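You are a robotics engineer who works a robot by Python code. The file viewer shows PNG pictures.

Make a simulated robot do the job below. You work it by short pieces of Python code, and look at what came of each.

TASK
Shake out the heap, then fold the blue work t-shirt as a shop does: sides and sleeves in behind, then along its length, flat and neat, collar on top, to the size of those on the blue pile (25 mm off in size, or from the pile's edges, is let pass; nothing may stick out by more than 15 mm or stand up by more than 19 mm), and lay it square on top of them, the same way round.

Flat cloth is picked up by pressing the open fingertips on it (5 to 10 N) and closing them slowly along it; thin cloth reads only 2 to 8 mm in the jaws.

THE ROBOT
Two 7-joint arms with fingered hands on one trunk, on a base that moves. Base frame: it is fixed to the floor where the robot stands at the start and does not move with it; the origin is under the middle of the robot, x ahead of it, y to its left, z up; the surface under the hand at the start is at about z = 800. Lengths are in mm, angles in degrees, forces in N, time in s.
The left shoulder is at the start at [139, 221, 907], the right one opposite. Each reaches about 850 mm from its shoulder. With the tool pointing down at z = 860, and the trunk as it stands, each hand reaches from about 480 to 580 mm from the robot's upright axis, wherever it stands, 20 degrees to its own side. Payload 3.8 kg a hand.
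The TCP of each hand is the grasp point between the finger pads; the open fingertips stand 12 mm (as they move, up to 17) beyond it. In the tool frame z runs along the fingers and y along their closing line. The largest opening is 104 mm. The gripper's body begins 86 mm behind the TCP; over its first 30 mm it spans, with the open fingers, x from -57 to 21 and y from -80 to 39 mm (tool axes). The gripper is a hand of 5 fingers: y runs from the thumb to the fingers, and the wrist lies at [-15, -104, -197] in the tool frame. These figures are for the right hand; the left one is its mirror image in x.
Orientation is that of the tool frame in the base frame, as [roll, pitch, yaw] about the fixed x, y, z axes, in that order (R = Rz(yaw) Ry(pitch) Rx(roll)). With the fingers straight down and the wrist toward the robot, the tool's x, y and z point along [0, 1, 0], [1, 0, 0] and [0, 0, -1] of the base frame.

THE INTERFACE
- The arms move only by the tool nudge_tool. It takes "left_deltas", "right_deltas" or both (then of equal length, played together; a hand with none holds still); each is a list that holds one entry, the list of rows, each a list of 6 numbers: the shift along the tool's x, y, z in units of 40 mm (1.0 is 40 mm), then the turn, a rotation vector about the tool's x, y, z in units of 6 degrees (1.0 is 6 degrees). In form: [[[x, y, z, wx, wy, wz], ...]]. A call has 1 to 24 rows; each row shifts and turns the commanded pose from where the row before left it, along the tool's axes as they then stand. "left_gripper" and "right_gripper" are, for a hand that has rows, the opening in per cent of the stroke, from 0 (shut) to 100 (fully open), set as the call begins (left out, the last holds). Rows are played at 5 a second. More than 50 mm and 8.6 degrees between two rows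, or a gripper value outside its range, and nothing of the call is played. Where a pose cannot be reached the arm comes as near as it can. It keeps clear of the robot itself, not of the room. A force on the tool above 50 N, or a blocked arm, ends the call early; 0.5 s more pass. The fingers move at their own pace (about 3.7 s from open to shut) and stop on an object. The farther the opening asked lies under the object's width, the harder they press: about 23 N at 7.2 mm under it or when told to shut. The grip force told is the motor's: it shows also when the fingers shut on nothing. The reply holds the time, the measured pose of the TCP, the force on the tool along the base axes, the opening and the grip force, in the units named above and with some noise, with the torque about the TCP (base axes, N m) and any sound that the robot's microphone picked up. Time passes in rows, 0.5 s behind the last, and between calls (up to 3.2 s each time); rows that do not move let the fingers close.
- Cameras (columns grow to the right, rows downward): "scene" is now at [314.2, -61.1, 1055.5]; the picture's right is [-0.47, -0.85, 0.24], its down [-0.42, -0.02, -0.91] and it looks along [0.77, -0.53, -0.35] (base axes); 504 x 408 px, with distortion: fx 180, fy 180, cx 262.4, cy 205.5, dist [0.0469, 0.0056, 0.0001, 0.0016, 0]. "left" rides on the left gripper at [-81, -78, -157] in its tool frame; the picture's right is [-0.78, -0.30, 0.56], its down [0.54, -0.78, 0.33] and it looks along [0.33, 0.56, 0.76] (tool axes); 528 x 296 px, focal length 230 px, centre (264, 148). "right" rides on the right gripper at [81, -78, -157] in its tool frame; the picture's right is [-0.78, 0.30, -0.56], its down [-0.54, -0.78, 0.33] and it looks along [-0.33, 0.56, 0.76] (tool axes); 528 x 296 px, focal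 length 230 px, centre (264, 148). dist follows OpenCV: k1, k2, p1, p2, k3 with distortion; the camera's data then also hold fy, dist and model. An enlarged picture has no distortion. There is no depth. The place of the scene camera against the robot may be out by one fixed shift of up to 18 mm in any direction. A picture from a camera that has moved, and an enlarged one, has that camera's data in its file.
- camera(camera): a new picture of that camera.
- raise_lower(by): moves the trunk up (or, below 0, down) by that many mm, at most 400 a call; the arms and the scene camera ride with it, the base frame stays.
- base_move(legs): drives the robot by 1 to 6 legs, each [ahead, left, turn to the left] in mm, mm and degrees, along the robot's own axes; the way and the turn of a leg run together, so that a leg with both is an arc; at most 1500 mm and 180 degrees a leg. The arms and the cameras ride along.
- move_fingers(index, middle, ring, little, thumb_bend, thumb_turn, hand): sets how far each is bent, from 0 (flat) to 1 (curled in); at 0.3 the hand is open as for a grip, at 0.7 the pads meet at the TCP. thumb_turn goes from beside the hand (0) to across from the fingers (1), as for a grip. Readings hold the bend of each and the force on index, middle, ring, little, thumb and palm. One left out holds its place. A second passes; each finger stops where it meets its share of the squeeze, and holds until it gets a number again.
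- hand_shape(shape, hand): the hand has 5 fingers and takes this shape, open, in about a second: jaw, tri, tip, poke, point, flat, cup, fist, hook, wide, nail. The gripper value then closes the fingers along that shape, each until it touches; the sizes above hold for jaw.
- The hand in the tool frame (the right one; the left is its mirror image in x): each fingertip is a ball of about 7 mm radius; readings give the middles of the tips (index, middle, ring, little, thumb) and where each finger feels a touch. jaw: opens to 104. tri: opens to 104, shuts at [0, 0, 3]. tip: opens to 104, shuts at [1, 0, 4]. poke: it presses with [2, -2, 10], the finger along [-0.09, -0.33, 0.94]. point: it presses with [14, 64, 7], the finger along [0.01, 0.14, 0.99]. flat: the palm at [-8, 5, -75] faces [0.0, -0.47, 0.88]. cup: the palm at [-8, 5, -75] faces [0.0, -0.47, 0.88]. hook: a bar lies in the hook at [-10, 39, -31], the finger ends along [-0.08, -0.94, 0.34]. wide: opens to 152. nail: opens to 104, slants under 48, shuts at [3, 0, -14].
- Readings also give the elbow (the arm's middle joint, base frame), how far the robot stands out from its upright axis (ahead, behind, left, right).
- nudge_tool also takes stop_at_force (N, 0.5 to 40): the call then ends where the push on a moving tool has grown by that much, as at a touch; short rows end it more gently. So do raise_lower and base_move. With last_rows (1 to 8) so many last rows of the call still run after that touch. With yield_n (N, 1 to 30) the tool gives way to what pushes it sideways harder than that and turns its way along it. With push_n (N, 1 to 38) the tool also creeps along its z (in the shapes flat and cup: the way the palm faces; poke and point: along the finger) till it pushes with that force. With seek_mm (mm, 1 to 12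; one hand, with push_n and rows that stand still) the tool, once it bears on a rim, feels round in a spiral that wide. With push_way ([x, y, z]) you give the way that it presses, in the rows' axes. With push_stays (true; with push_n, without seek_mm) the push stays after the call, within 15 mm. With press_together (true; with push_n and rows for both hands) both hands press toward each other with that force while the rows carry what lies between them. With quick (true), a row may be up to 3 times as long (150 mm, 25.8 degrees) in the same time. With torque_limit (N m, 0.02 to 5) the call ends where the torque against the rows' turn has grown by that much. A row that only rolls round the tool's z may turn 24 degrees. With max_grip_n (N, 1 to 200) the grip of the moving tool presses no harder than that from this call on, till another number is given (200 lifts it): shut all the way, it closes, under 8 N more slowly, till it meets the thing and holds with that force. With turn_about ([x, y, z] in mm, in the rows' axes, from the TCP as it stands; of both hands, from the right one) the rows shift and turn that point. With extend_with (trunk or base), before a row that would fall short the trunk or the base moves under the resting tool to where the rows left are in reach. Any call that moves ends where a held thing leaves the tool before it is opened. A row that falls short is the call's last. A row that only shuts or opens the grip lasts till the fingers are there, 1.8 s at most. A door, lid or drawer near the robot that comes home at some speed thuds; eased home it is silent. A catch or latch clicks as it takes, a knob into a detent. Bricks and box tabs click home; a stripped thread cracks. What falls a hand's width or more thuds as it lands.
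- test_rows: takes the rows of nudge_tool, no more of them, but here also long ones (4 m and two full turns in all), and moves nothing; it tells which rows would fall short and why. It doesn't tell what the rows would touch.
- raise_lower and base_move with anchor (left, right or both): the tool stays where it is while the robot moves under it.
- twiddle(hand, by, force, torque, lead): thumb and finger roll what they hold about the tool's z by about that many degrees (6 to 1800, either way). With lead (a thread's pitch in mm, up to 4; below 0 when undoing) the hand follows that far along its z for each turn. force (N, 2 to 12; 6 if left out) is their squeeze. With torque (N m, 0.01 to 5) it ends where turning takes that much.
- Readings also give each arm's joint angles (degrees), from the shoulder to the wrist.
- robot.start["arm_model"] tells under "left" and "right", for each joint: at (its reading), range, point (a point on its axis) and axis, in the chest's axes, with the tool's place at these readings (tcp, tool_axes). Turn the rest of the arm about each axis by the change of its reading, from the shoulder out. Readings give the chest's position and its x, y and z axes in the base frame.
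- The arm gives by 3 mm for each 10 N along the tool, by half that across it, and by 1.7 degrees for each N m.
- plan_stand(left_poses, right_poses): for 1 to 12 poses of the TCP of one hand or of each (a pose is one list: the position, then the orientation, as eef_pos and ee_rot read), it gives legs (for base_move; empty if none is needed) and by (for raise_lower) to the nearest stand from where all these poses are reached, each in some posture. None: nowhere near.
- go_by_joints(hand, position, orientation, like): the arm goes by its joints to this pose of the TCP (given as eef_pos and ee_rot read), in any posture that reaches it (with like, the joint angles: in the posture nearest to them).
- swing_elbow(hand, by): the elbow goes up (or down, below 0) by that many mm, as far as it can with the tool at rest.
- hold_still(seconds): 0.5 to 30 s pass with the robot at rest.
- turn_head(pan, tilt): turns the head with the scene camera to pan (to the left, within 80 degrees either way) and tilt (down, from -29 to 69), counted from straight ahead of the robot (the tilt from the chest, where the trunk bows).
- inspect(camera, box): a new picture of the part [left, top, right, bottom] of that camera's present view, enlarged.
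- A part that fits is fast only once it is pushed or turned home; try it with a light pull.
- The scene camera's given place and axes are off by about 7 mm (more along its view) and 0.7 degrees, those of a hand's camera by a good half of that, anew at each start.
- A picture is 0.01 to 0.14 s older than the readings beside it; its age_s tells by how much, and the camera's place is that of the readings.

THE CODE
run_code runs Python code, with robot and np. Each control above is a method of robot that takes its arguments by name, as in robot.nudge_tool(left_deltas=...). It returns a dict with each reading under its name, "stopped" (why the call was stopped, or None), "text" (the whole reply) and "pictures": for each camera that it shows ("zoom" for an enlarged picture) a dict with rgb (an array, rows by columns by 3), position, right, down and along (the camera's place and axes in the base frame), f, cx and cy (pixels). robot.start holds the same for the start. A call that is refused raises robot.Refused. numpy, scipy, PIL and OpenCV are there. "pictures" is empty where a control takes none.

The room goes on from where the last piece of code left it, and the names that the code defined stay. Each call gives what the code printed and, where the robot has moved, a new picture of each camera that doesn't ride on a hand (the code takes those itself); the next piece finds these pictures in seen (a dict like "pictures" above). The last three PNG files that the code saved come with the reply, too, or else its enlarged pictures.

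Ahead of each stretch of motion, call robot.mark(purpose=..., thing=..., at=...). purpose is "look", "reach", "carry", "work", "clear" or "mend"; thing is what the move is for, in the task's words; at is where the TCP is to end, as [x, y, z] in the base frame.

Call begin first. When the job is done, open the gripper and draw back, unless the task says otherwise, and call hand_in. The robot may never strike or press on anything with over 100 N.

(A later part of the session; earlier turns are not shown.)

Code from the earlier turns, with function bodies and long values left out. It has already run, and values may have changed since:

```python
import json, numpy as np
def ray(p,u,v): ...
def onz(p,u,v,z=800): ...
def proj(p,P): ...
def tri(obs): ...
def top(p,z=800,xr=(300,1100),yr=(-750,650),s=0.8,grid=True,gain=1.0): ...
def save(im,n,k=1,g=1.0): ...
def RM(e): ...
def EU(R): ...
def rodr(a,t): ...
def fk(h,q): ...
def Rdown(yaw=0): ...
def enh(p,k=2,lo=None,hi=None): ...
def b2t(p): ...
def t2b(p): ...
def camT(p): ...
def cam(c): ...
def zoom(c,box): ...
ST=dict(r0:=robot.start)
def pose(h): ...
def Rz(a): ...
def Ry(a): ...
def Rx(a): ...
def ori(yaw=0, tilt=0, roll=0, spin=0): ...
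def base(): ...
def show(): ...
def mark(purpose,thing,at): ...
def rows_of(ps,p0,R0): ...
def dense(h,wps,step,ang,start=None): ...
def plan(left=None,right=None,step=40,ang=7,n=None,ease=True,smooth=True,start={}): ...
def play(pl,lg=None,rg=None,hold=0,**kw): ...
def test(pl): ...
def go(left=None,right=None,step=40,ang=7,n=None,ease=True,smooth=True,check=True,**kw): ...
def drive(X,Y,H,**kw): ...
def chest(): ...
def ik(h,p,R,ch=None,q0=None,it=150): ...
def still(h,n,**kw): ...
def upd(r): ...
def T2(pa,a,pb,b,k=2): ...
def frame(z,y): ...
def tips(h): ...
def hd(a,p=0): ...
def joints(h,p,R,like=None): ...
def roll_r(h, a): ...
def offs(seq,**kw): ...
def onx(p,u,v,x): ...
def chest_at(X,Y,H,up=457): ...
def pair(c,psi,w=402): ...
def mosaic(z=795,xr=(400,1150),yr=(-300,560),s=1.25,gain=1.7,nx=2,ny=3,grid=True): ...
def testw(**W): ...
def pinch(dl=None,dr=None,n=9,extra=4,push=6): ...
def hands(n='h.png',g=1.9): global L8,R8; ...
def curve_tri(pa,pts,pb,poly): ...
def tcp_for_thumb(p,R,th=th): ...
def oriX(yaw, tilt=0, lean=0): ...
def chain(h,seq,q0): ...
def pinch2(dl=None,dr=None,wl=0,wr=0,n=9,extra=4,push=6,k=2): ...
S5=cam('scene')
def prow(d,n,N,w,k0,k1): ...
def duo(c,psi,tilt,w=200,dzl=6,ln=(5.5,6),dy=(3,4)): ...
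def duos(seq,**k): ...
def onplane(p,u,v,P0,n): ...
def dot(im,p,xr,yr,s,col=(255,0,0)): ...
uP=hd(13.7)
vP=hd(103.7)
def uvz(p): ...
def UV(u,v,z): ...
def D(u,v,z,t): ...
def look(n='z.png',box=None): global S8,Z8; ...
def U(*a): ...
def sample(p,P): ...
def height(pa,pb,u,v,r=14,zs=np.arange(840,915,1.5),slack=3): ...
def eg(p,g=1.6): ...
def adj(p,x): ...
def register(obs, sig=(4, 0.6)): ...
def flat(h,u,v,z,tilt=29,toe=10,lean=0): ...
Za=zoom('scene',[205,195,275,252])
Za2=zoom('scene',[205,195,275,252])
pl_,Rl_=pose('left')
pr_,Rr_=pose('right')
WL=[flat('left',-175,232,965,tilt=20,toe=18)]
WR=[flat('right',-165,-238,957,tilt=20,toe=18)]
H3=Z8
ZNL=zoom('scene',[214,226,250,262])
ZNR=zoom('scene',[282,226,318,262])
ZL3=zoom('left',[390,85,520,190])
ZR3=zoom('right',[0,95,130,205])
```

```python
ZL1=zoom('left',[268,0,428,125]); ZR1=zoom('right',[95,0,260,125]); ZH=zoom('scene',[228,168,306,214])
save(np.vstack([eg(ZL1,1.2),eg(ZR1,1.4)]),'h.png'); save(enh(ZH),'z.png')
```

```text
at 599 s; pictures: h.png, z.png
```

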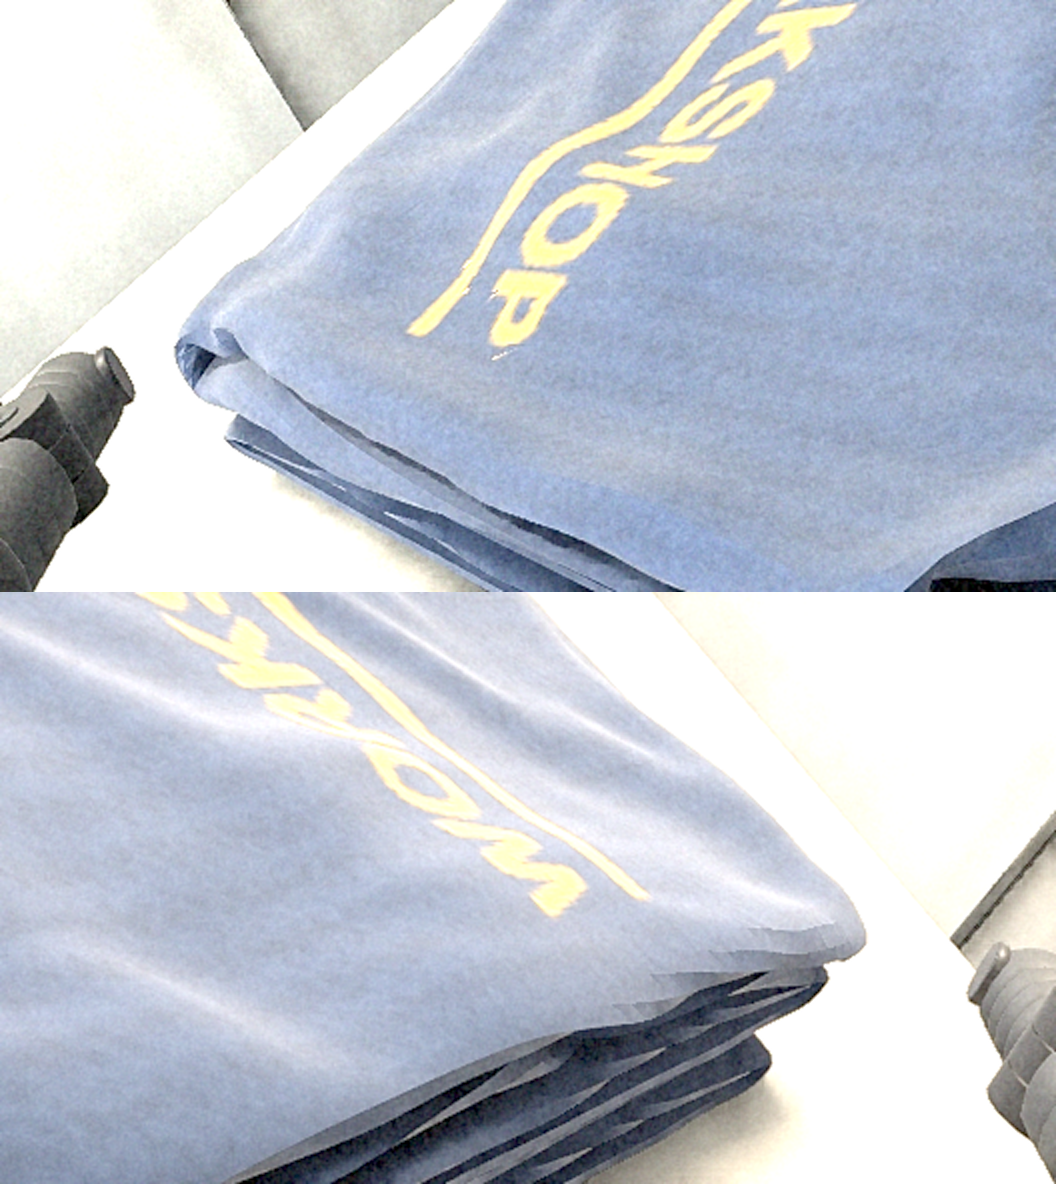

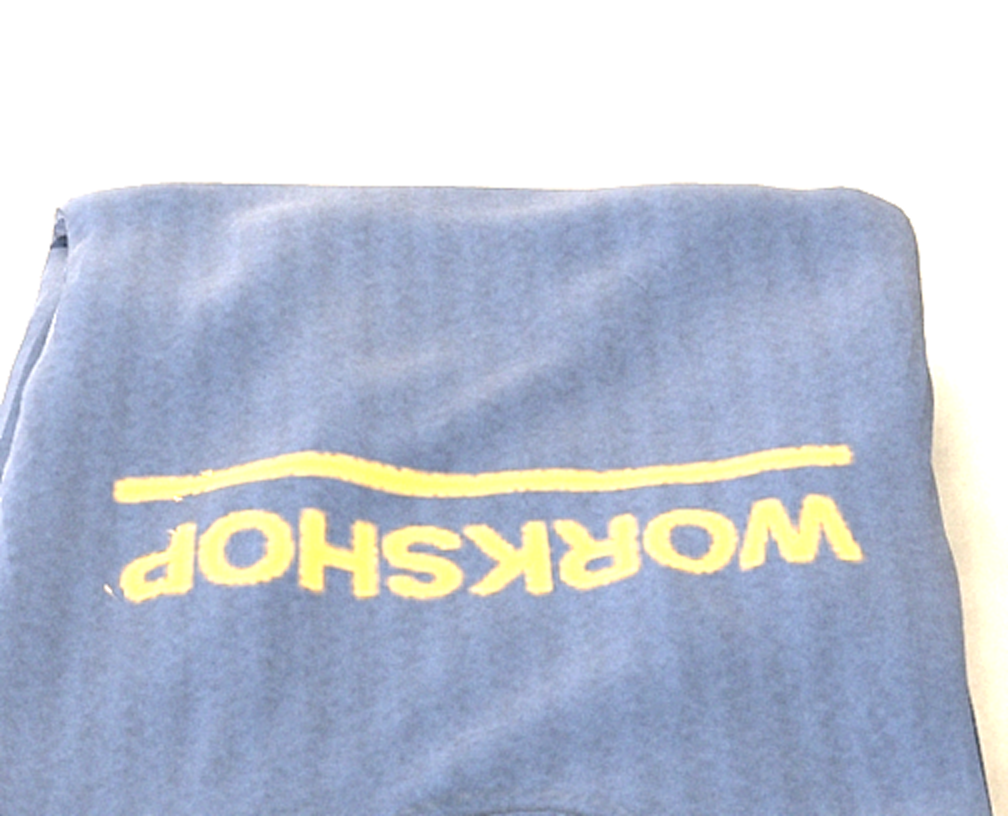

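```python
o3={'pile1 L':[(ZNL,'H',(333,529)),(ZL3,'L',(618,558))],
'pile2 L':[(ZNL,'H',(313,470)),(ZL3,'L',(598,492))],
'hemL':[(ZNL,'H',(235,357)),(ZL3,'L',(513,391))],
'hemL2':[(ZNL,'H',(303,399)),(ZL3,'L',(642,333))],
'shL':[(ZNL,'H',(245,251)),(ZL3,'L',(393,290))],
'pleat':[(ZNL,'H',(325,260)),(ZL3,'L',(533,190))],
'shL seam':[(ZNL,'H',(612,360)),(ZL3,'L',(893,22))],
'hemR':[(ZNR,'H',(615,334)),(ZR3,'R',(328,273))],
'hemR2':[(ZNR,'H',(530,378)),(ZR3,'R',(178,225))],
'pile3 R':[(ZNR,'H',(675,415)),(ZR3,'R',(305,398))],
'pile1 R':[(ZNR,'H',(603,585)),(ZR3,'R',(185,560))],
'shR':[(ZNR,'H',(622,268)),(ZR3,'R',(400,218))],
'barL':[(ZH,'H',(115,490)),(ZL1,'L',(418,335))],
'barR':[(ZH,'H',(851,456)),(ZR1,'R',(642,305))],
'W':[(ZH,'H',(861,559)),(ZR1,'R',(555,324))],
'K':[(ZH,'H',(552,592)),(ZR1,'R',(240,95)),(ZL1,'L',(850,8))],
'K2':[(ZH,'H',(470,593)),(ZL1,'L',(797,70)),(ZR1,'R',(160,22))],
'Hl':[(ZH,'H',(300,587)),(ZL1,'L',(660,188))],
'FL':[(ZH,'H',(55,215)),(ZL1,'L',(177,348))],
'FR':[(ZH,'H',(908,220)),(ZR1,'R',(864,345))]}
X,res=register(list(o3.values())[:-2]);print({k:v.round(1) for k,v in X.items()})
G={}
for n,o in o3.items():
    P,e=tri([((p if c=='H' else adj(p,X[c])),a[0]/2,a[1]/2) for p,c,a in o]);G[n]=P;print(n,uvz(P),np.round(e,1))
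A_,B_=G['barL'],G['barR'];n=np.cross(B_-A_,[0,0,1]);n/=np.linalg.norm(n)
print([uvz(onplane(ZH,a/2,b/2,A_,n))[1:].tolist() for a,b in [(115,490),(190,486),(250,472),(305,463),(370,476),(440,486),(540,481),(620,479),(720,470),(780,458),(851,456)]])
for n,uv,z in [('colL',(309,663),860),('colR',(666,645),860),('pileCL',(320,705),833),('pileCR',(659,703),831),('bCL',(318,742),792),('bCR',(640,750),792)]: print(n,uvz(onz(H3,uv[0]/2,uv[1]/2,z)))
for z in (862,874): print(z,[uvz(onz(ZH,a/2,b/2,z))[:2].tolist() for a,b in [(55,215),(110,190),(200,184),(400,186),(560,190),(680,184),(850,188),(908,220),(928,380),(15,380)]])
```

```text
{'L': array([-5. , -5.6, -2.1, -0.1, -0.2, -0.3]), 'R': array([ 7.1,  6.6, -0.7,  0.3, -0.2, -0.1])}
pile1 L [-318.  130.  813.] [0.1 0.1]
pile2 L [-318.  130.  832.] [0.3 0.3]
hemL [-317.  136.  864.] [0.4 0.4]
hemL2 [-326.  124.  869.] [0.3 0.3]
shL [-305.  135.  875.] [1.7 1.7]
pleat [-313.  120.  885.] [0.1 0.1]
shL seam [-324.   81.  878.] [0.2 0.2]
hemR [-309. -130.  867.] [0.1 0.1]
hemR2 [-316. -117.  867.] [0.1 0.1]
pile3 R [-316. -139.  858.] [0.3 0.3]
pile1 R [-323. -135.  819.] [0.1 0.1]
shR [-302. -130.  874.] [0.2 0.2]
barL [-143.  101.  880.] [0.3 0.3]
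barR [-132. -108.  888.] [0.1 0.1]
W [-169. -108.  887.] [0.5 0.5]
K [-174.  -23.  877.] [0.8 0.4 0.9]
K2 [-176.   -1.  877.] [0.4 0.4 0.1]
Hl [-180.   46.  883.] [0.4 0.4]
FL [-29. 133. 884.] [0.5 0.5]
FR [ -20. -137.  880.] [0.2 0.2]
[[101.0, 881.0], [80.0, 882.0], [63.0, 887.0], [47.0, 890.0], [29.0, 884.0], [9.0, 879.0], [-20.0, 880.0], [-43.0, 880.0], [-71.0, 883.0], [-88.0, 888.0], [-108.0, 888.0]]
colL [-344.   69.  860.]
colR [-332.  -81.  860.]
pileCL [-351.   66.  833.]
pileCR [-345.  -80.  831.]
bCL [-350.   71.  792.]
bCR [-350.  -76.  792.]
862 [[-5.0, 139.0], [8.0, 122.0], [12.0, 93.0], [13.0, 26.0], [12.0, -27.0], [16.0, -67.0], [15.0, -124.0], [-0.0, -142.0], [-74.0, -140.0], [-81.0, 141.0]]
874 [[-18.0, 136.0], [-6.0, 119.0], [-2.0, 90.0], [-1.0, 25.0], [-2.0, -27.0], [2.0, -66.0], [1.0, -121.0], [-14.0, -138.0], [-87.0, -137.0], [-93.0, 138.0]]
at 599 s; pictures: none, as the robot has not moved
```

```python
print(ST['stands out'],b2t(ST['right_elbow']).round(),b2t(ST['left_elbow']).round(),base())
Zc=S5['rgb'][40:260,330:504]; save(Zc,'z.png',4,2.4)
print([onz(S5,u,v,0).round() for u,v in [(353,223),(390,246),(372,200)]])
```

```text
[540.0, 360.0, 510.0, 510.0] [ 332. -946. 1066.] [ 115. -106. 1065.] [ 243.76203443 -519.65012323   15.        ]
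[array([  365., -1016.,     0.]), array([   75., -1024.,     0.]), array([  368., -1357.,     0.])]
at 599 s; pictures: z.png
```

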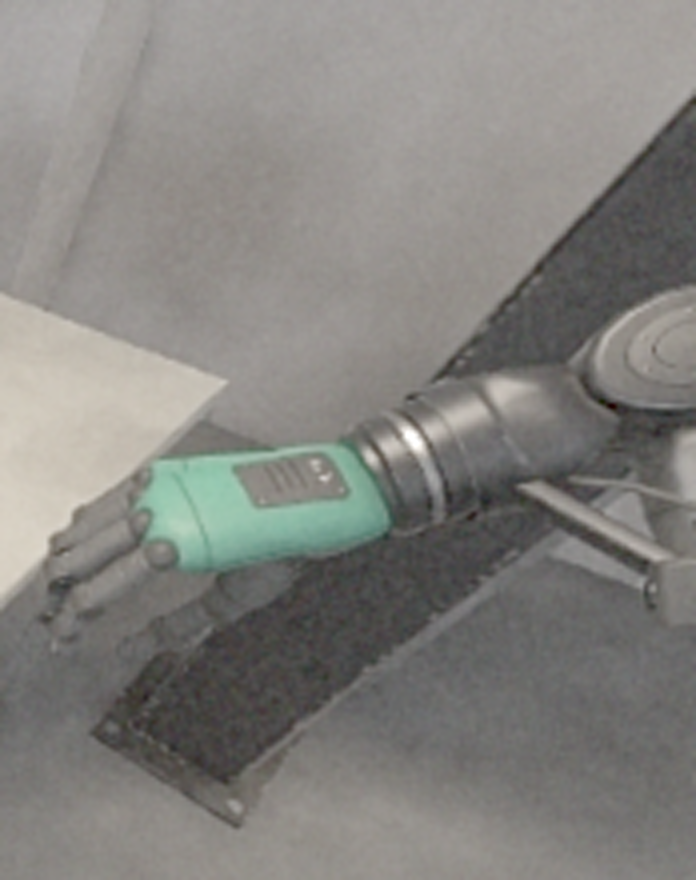

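```python
show()
print(base())
```

```text
t=599.1 stop=None base=[ 243.8 -519.7   15. ] trunk=[-335.0, 121.0]
 l p=[ 605.7 -168.2  911.9] z=[ 0.34 -0.03 -0.94] y=[ 0.94 -0.06  0.34] F=[-0.2 -0.6  0.7] open=0.0 grip=0.0 ff=[0.1, 0.1, 0.1, 0.0, 0.0, 0.0] q=[-17, 47, -2, 123, 36, -37, 9]
 r p=[ 735.6 -658.7  904.3] z=[ 0.29  0.18 -0.94] y=[0.8  0.49 0.34] F=[-0.4  0.4 -0.4] open=0.0 grip=0.0 ff=[0.0, 0.1, 0.1, 0.0, 0.0, 0.0] q=[-20, 47, 0, 123, 33, -36, 12]

[ 243.76203443 -519.65012323   15.        ]
at 599 s; pictures: none, as the robot has not moved
```

```python
print(UV(0,0,850), uvz(pose('left')[0]), uvz(pose('right')[0]))
print(ST['text'])
look('z.png'); save(S8,'s.png',k=2)
```

```text
[ 924.25605792 -349.13154331  850.        ] [-267.  251.  912.] [-257. -256.  904.]
time_s: 599.1
left_eef_pos: [517.9, -356.2, 911.9]
left_ee_rot: [160.1, 0.4, 66.9]
left_contact_force: [-0.4, -0.5, 0.7]
left_ft_torque: [0.07, 0.0, 0.1]
left_opening: 0.0
left_gripper_force: 0.0
left_shape: flat
left_bend: [0.0, 0.0, 0.01, 0.0, 0.32, 0.0]
left_finger forces: [0.1, 0.1, 0.1, 0.0, 0.0, 0.0]
left_fingertips: [[-10.8, 95.5, -23.8], [10.3, 105.8, -19.6], [32.9, 97.9, -24.5], [54.5, 75.2, -37.7], [-40.7, 57.4, -47.0]]
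left_joint angles: [-17.1, 47.1, -1.6, 123.2, 35.9, -36.7, 9.0]
left_elbow: [74.1, -138.0, 1064.9]
right_eef_pos: [481.1, -862.3, 904.3]
right_ee_rot: [160.1, -0.2, 102.3]
right_contact_force: [-0.2, 0.5, -0.4]
right_ft_torque: [-0.02, -0.06, -0.09]
right_opening: 0.0
right_gripper_force: 0.0
right_shape: flat
right_bend: [0.0, 0.0, 0.0, 0.0, 0.7, 0.0]
right_finger forces: [0.0, 0.1, 0.1, 0.0, 0.0, 0.0]
right_fingertips: [[10.9, 95.8, -24.8], [-10.8, 105.8, -19.5], [-33.0, 98.3, -24.6], [-55.7, 74.5, -36.2], [39.7, 57.1, -47.2]]
right_joint angles: [-19.6, 46.6, 0.2, 122.9, 32.7, -35.7, 11.9]
right_elbow: [6.1, -1003.0, 1066.1]
left joints allow a turn about the tool's z of: [20.0, -70.0]
right joints allow a turn about the tool's z of: [60.0, -20.0]
trunk travel left (down, up): [-335.0, 121.0]
robot x, y, heading: [61.3, -570.7, -4.0]
stands out: [540.0, 360.0, 510.0, 510.0]
chest position: [42.9, -570.9, 1264.1]
chest axes: [[0.9969, -0.0668, -0.0404], [0.0668, 0.9978, 0.0], [0.0403, -0.0027, 0.9992]]
head pan, tilt: [-0.1, 47.9]
at 599 s; pictures: z.png, s.png
```

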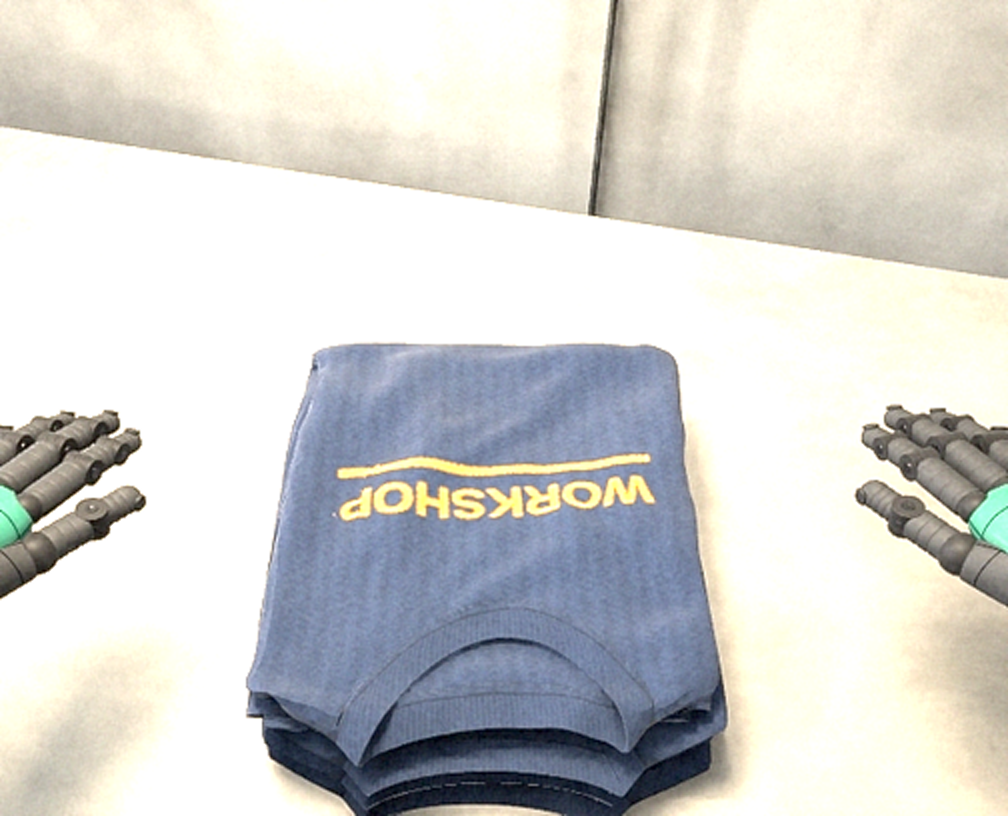

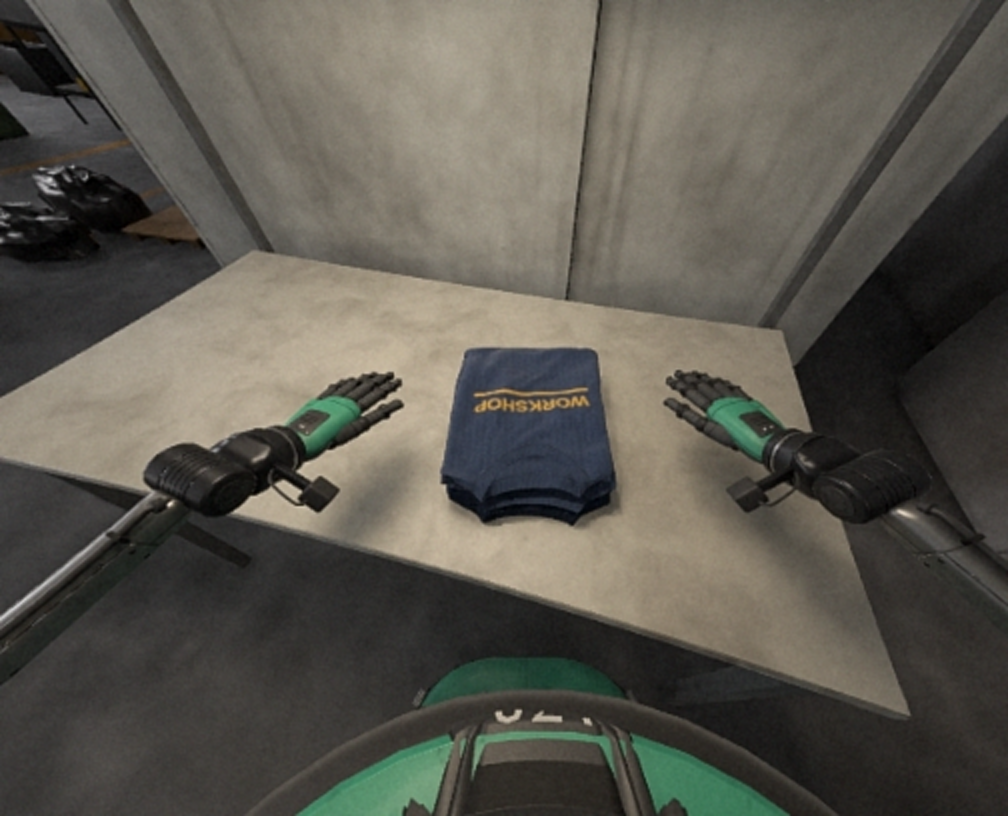

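```python
b=base(); d=np.array([30-b[0],-450-b[1],0])
mark('clear','blue work t-shirt on the blue pile',pose('right')[0]+d)
drive(30,-450,15)
try:
    upd(robot.hand_shape(shape='jaw',hand='both'))
except robot.Refused as e:
    print('refused',e)
    for h in ('left','right'): upd(robot.hand_shape(shape='jaw',hand=h))
show()
look('z.png',[165,80,330,215]); save(S8,'s.png',k=2)
```

```text
refused no such shape or hand
t=603.3 stop=None base=[  36.  -454.3   15.2] trunk=[-335.0, 121.0]
 l p=[ 393.3 -101.9  912.4] z=[ 0.34 -0.03 -0.94] y=[ 0.94 -0.06  0.34] F=[-0.2 -0.3  0.5] open=96.2 grip=0.1 ff=[0.0, 0.0, 0.0, 0.1, 0.0, 0.0] q=[-17, 47, -2, 123, 36, -37, 9]
 r p=[ 522.9 -591.8  904.5] z=[ 0.29  0.18 -0.94] y=[0.8  0.49 0.34] F=[-0.2  0.3 -0.3] open=98.6 grip=0.1 ff=[0.0, 0.0, 0.0, 0.0, 0.0, 0.0] q=[-20, 47, 0, 123, 33, -36, 12]
at 604 s; pictures: scene, z.png, s.png
```

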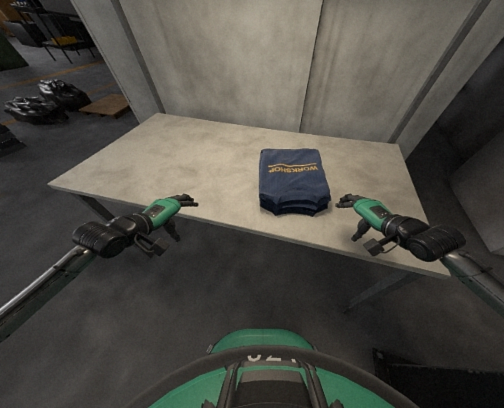

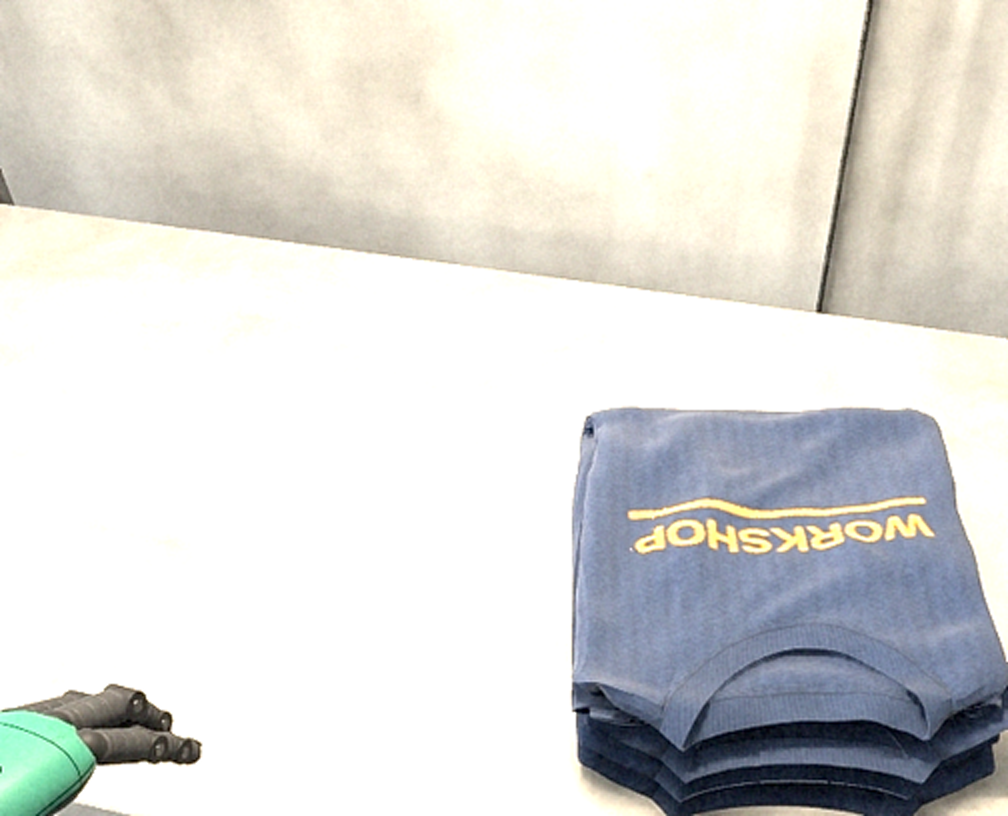

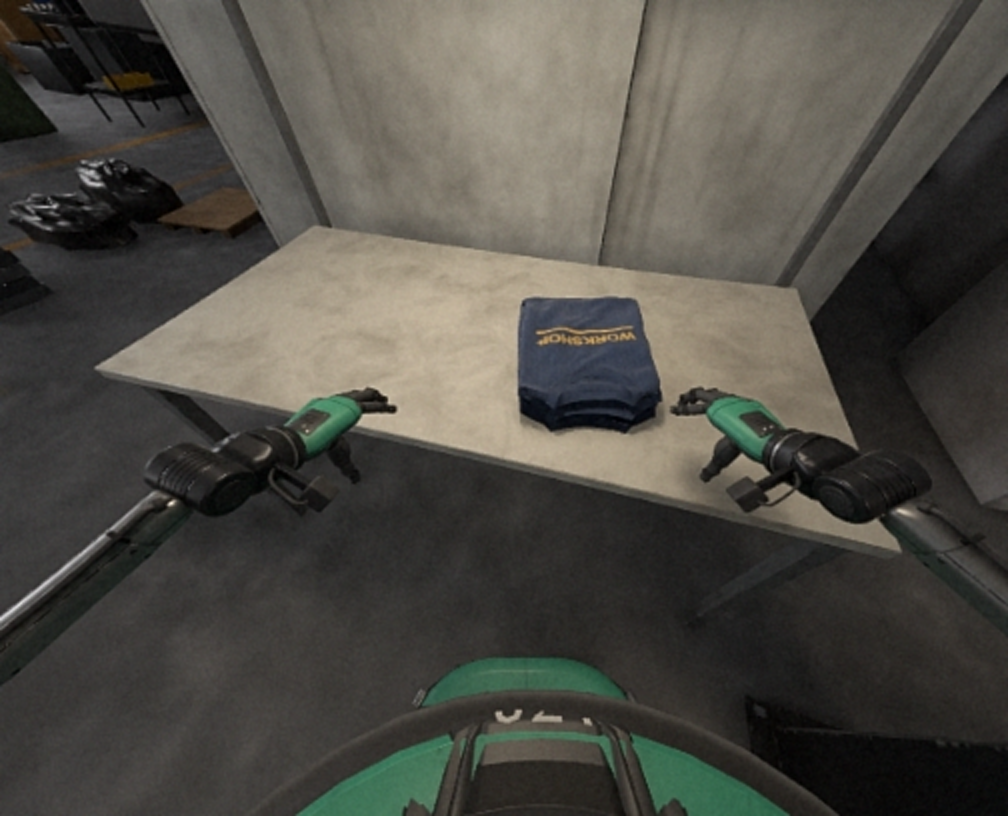

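```python
look('z.png',[240,135,350,225])
```

```text
at 606 s; pictures: z.png
```

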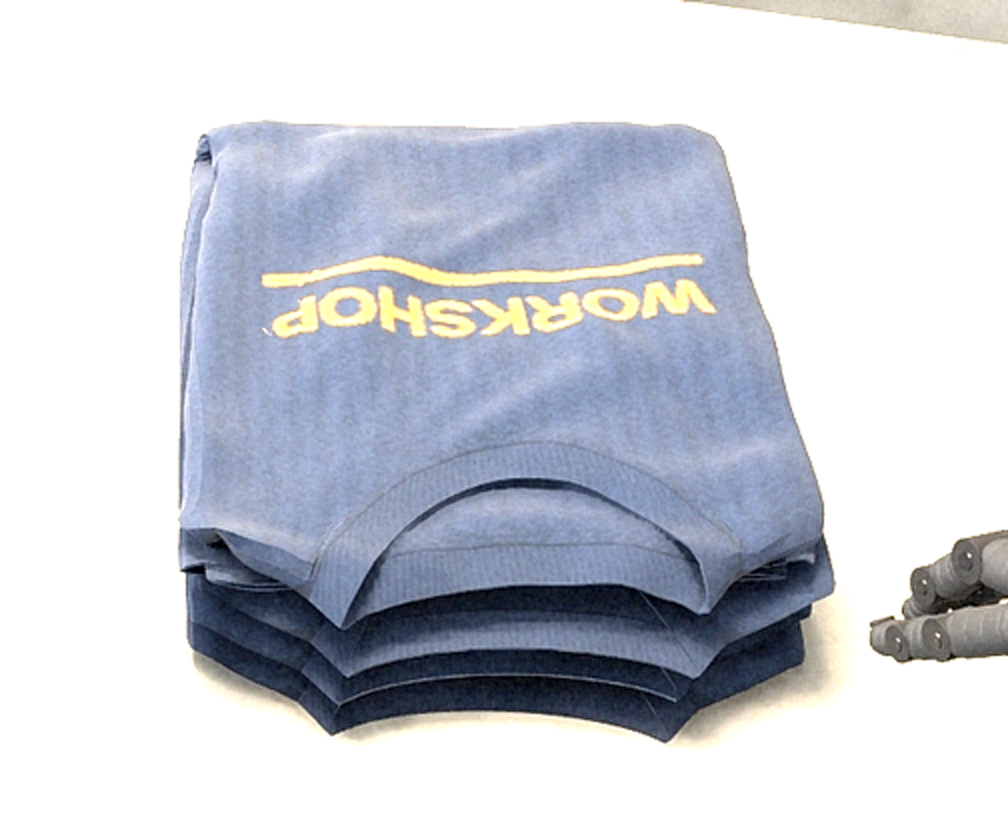

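Request:
hand_in()

```text
Handed in.
```

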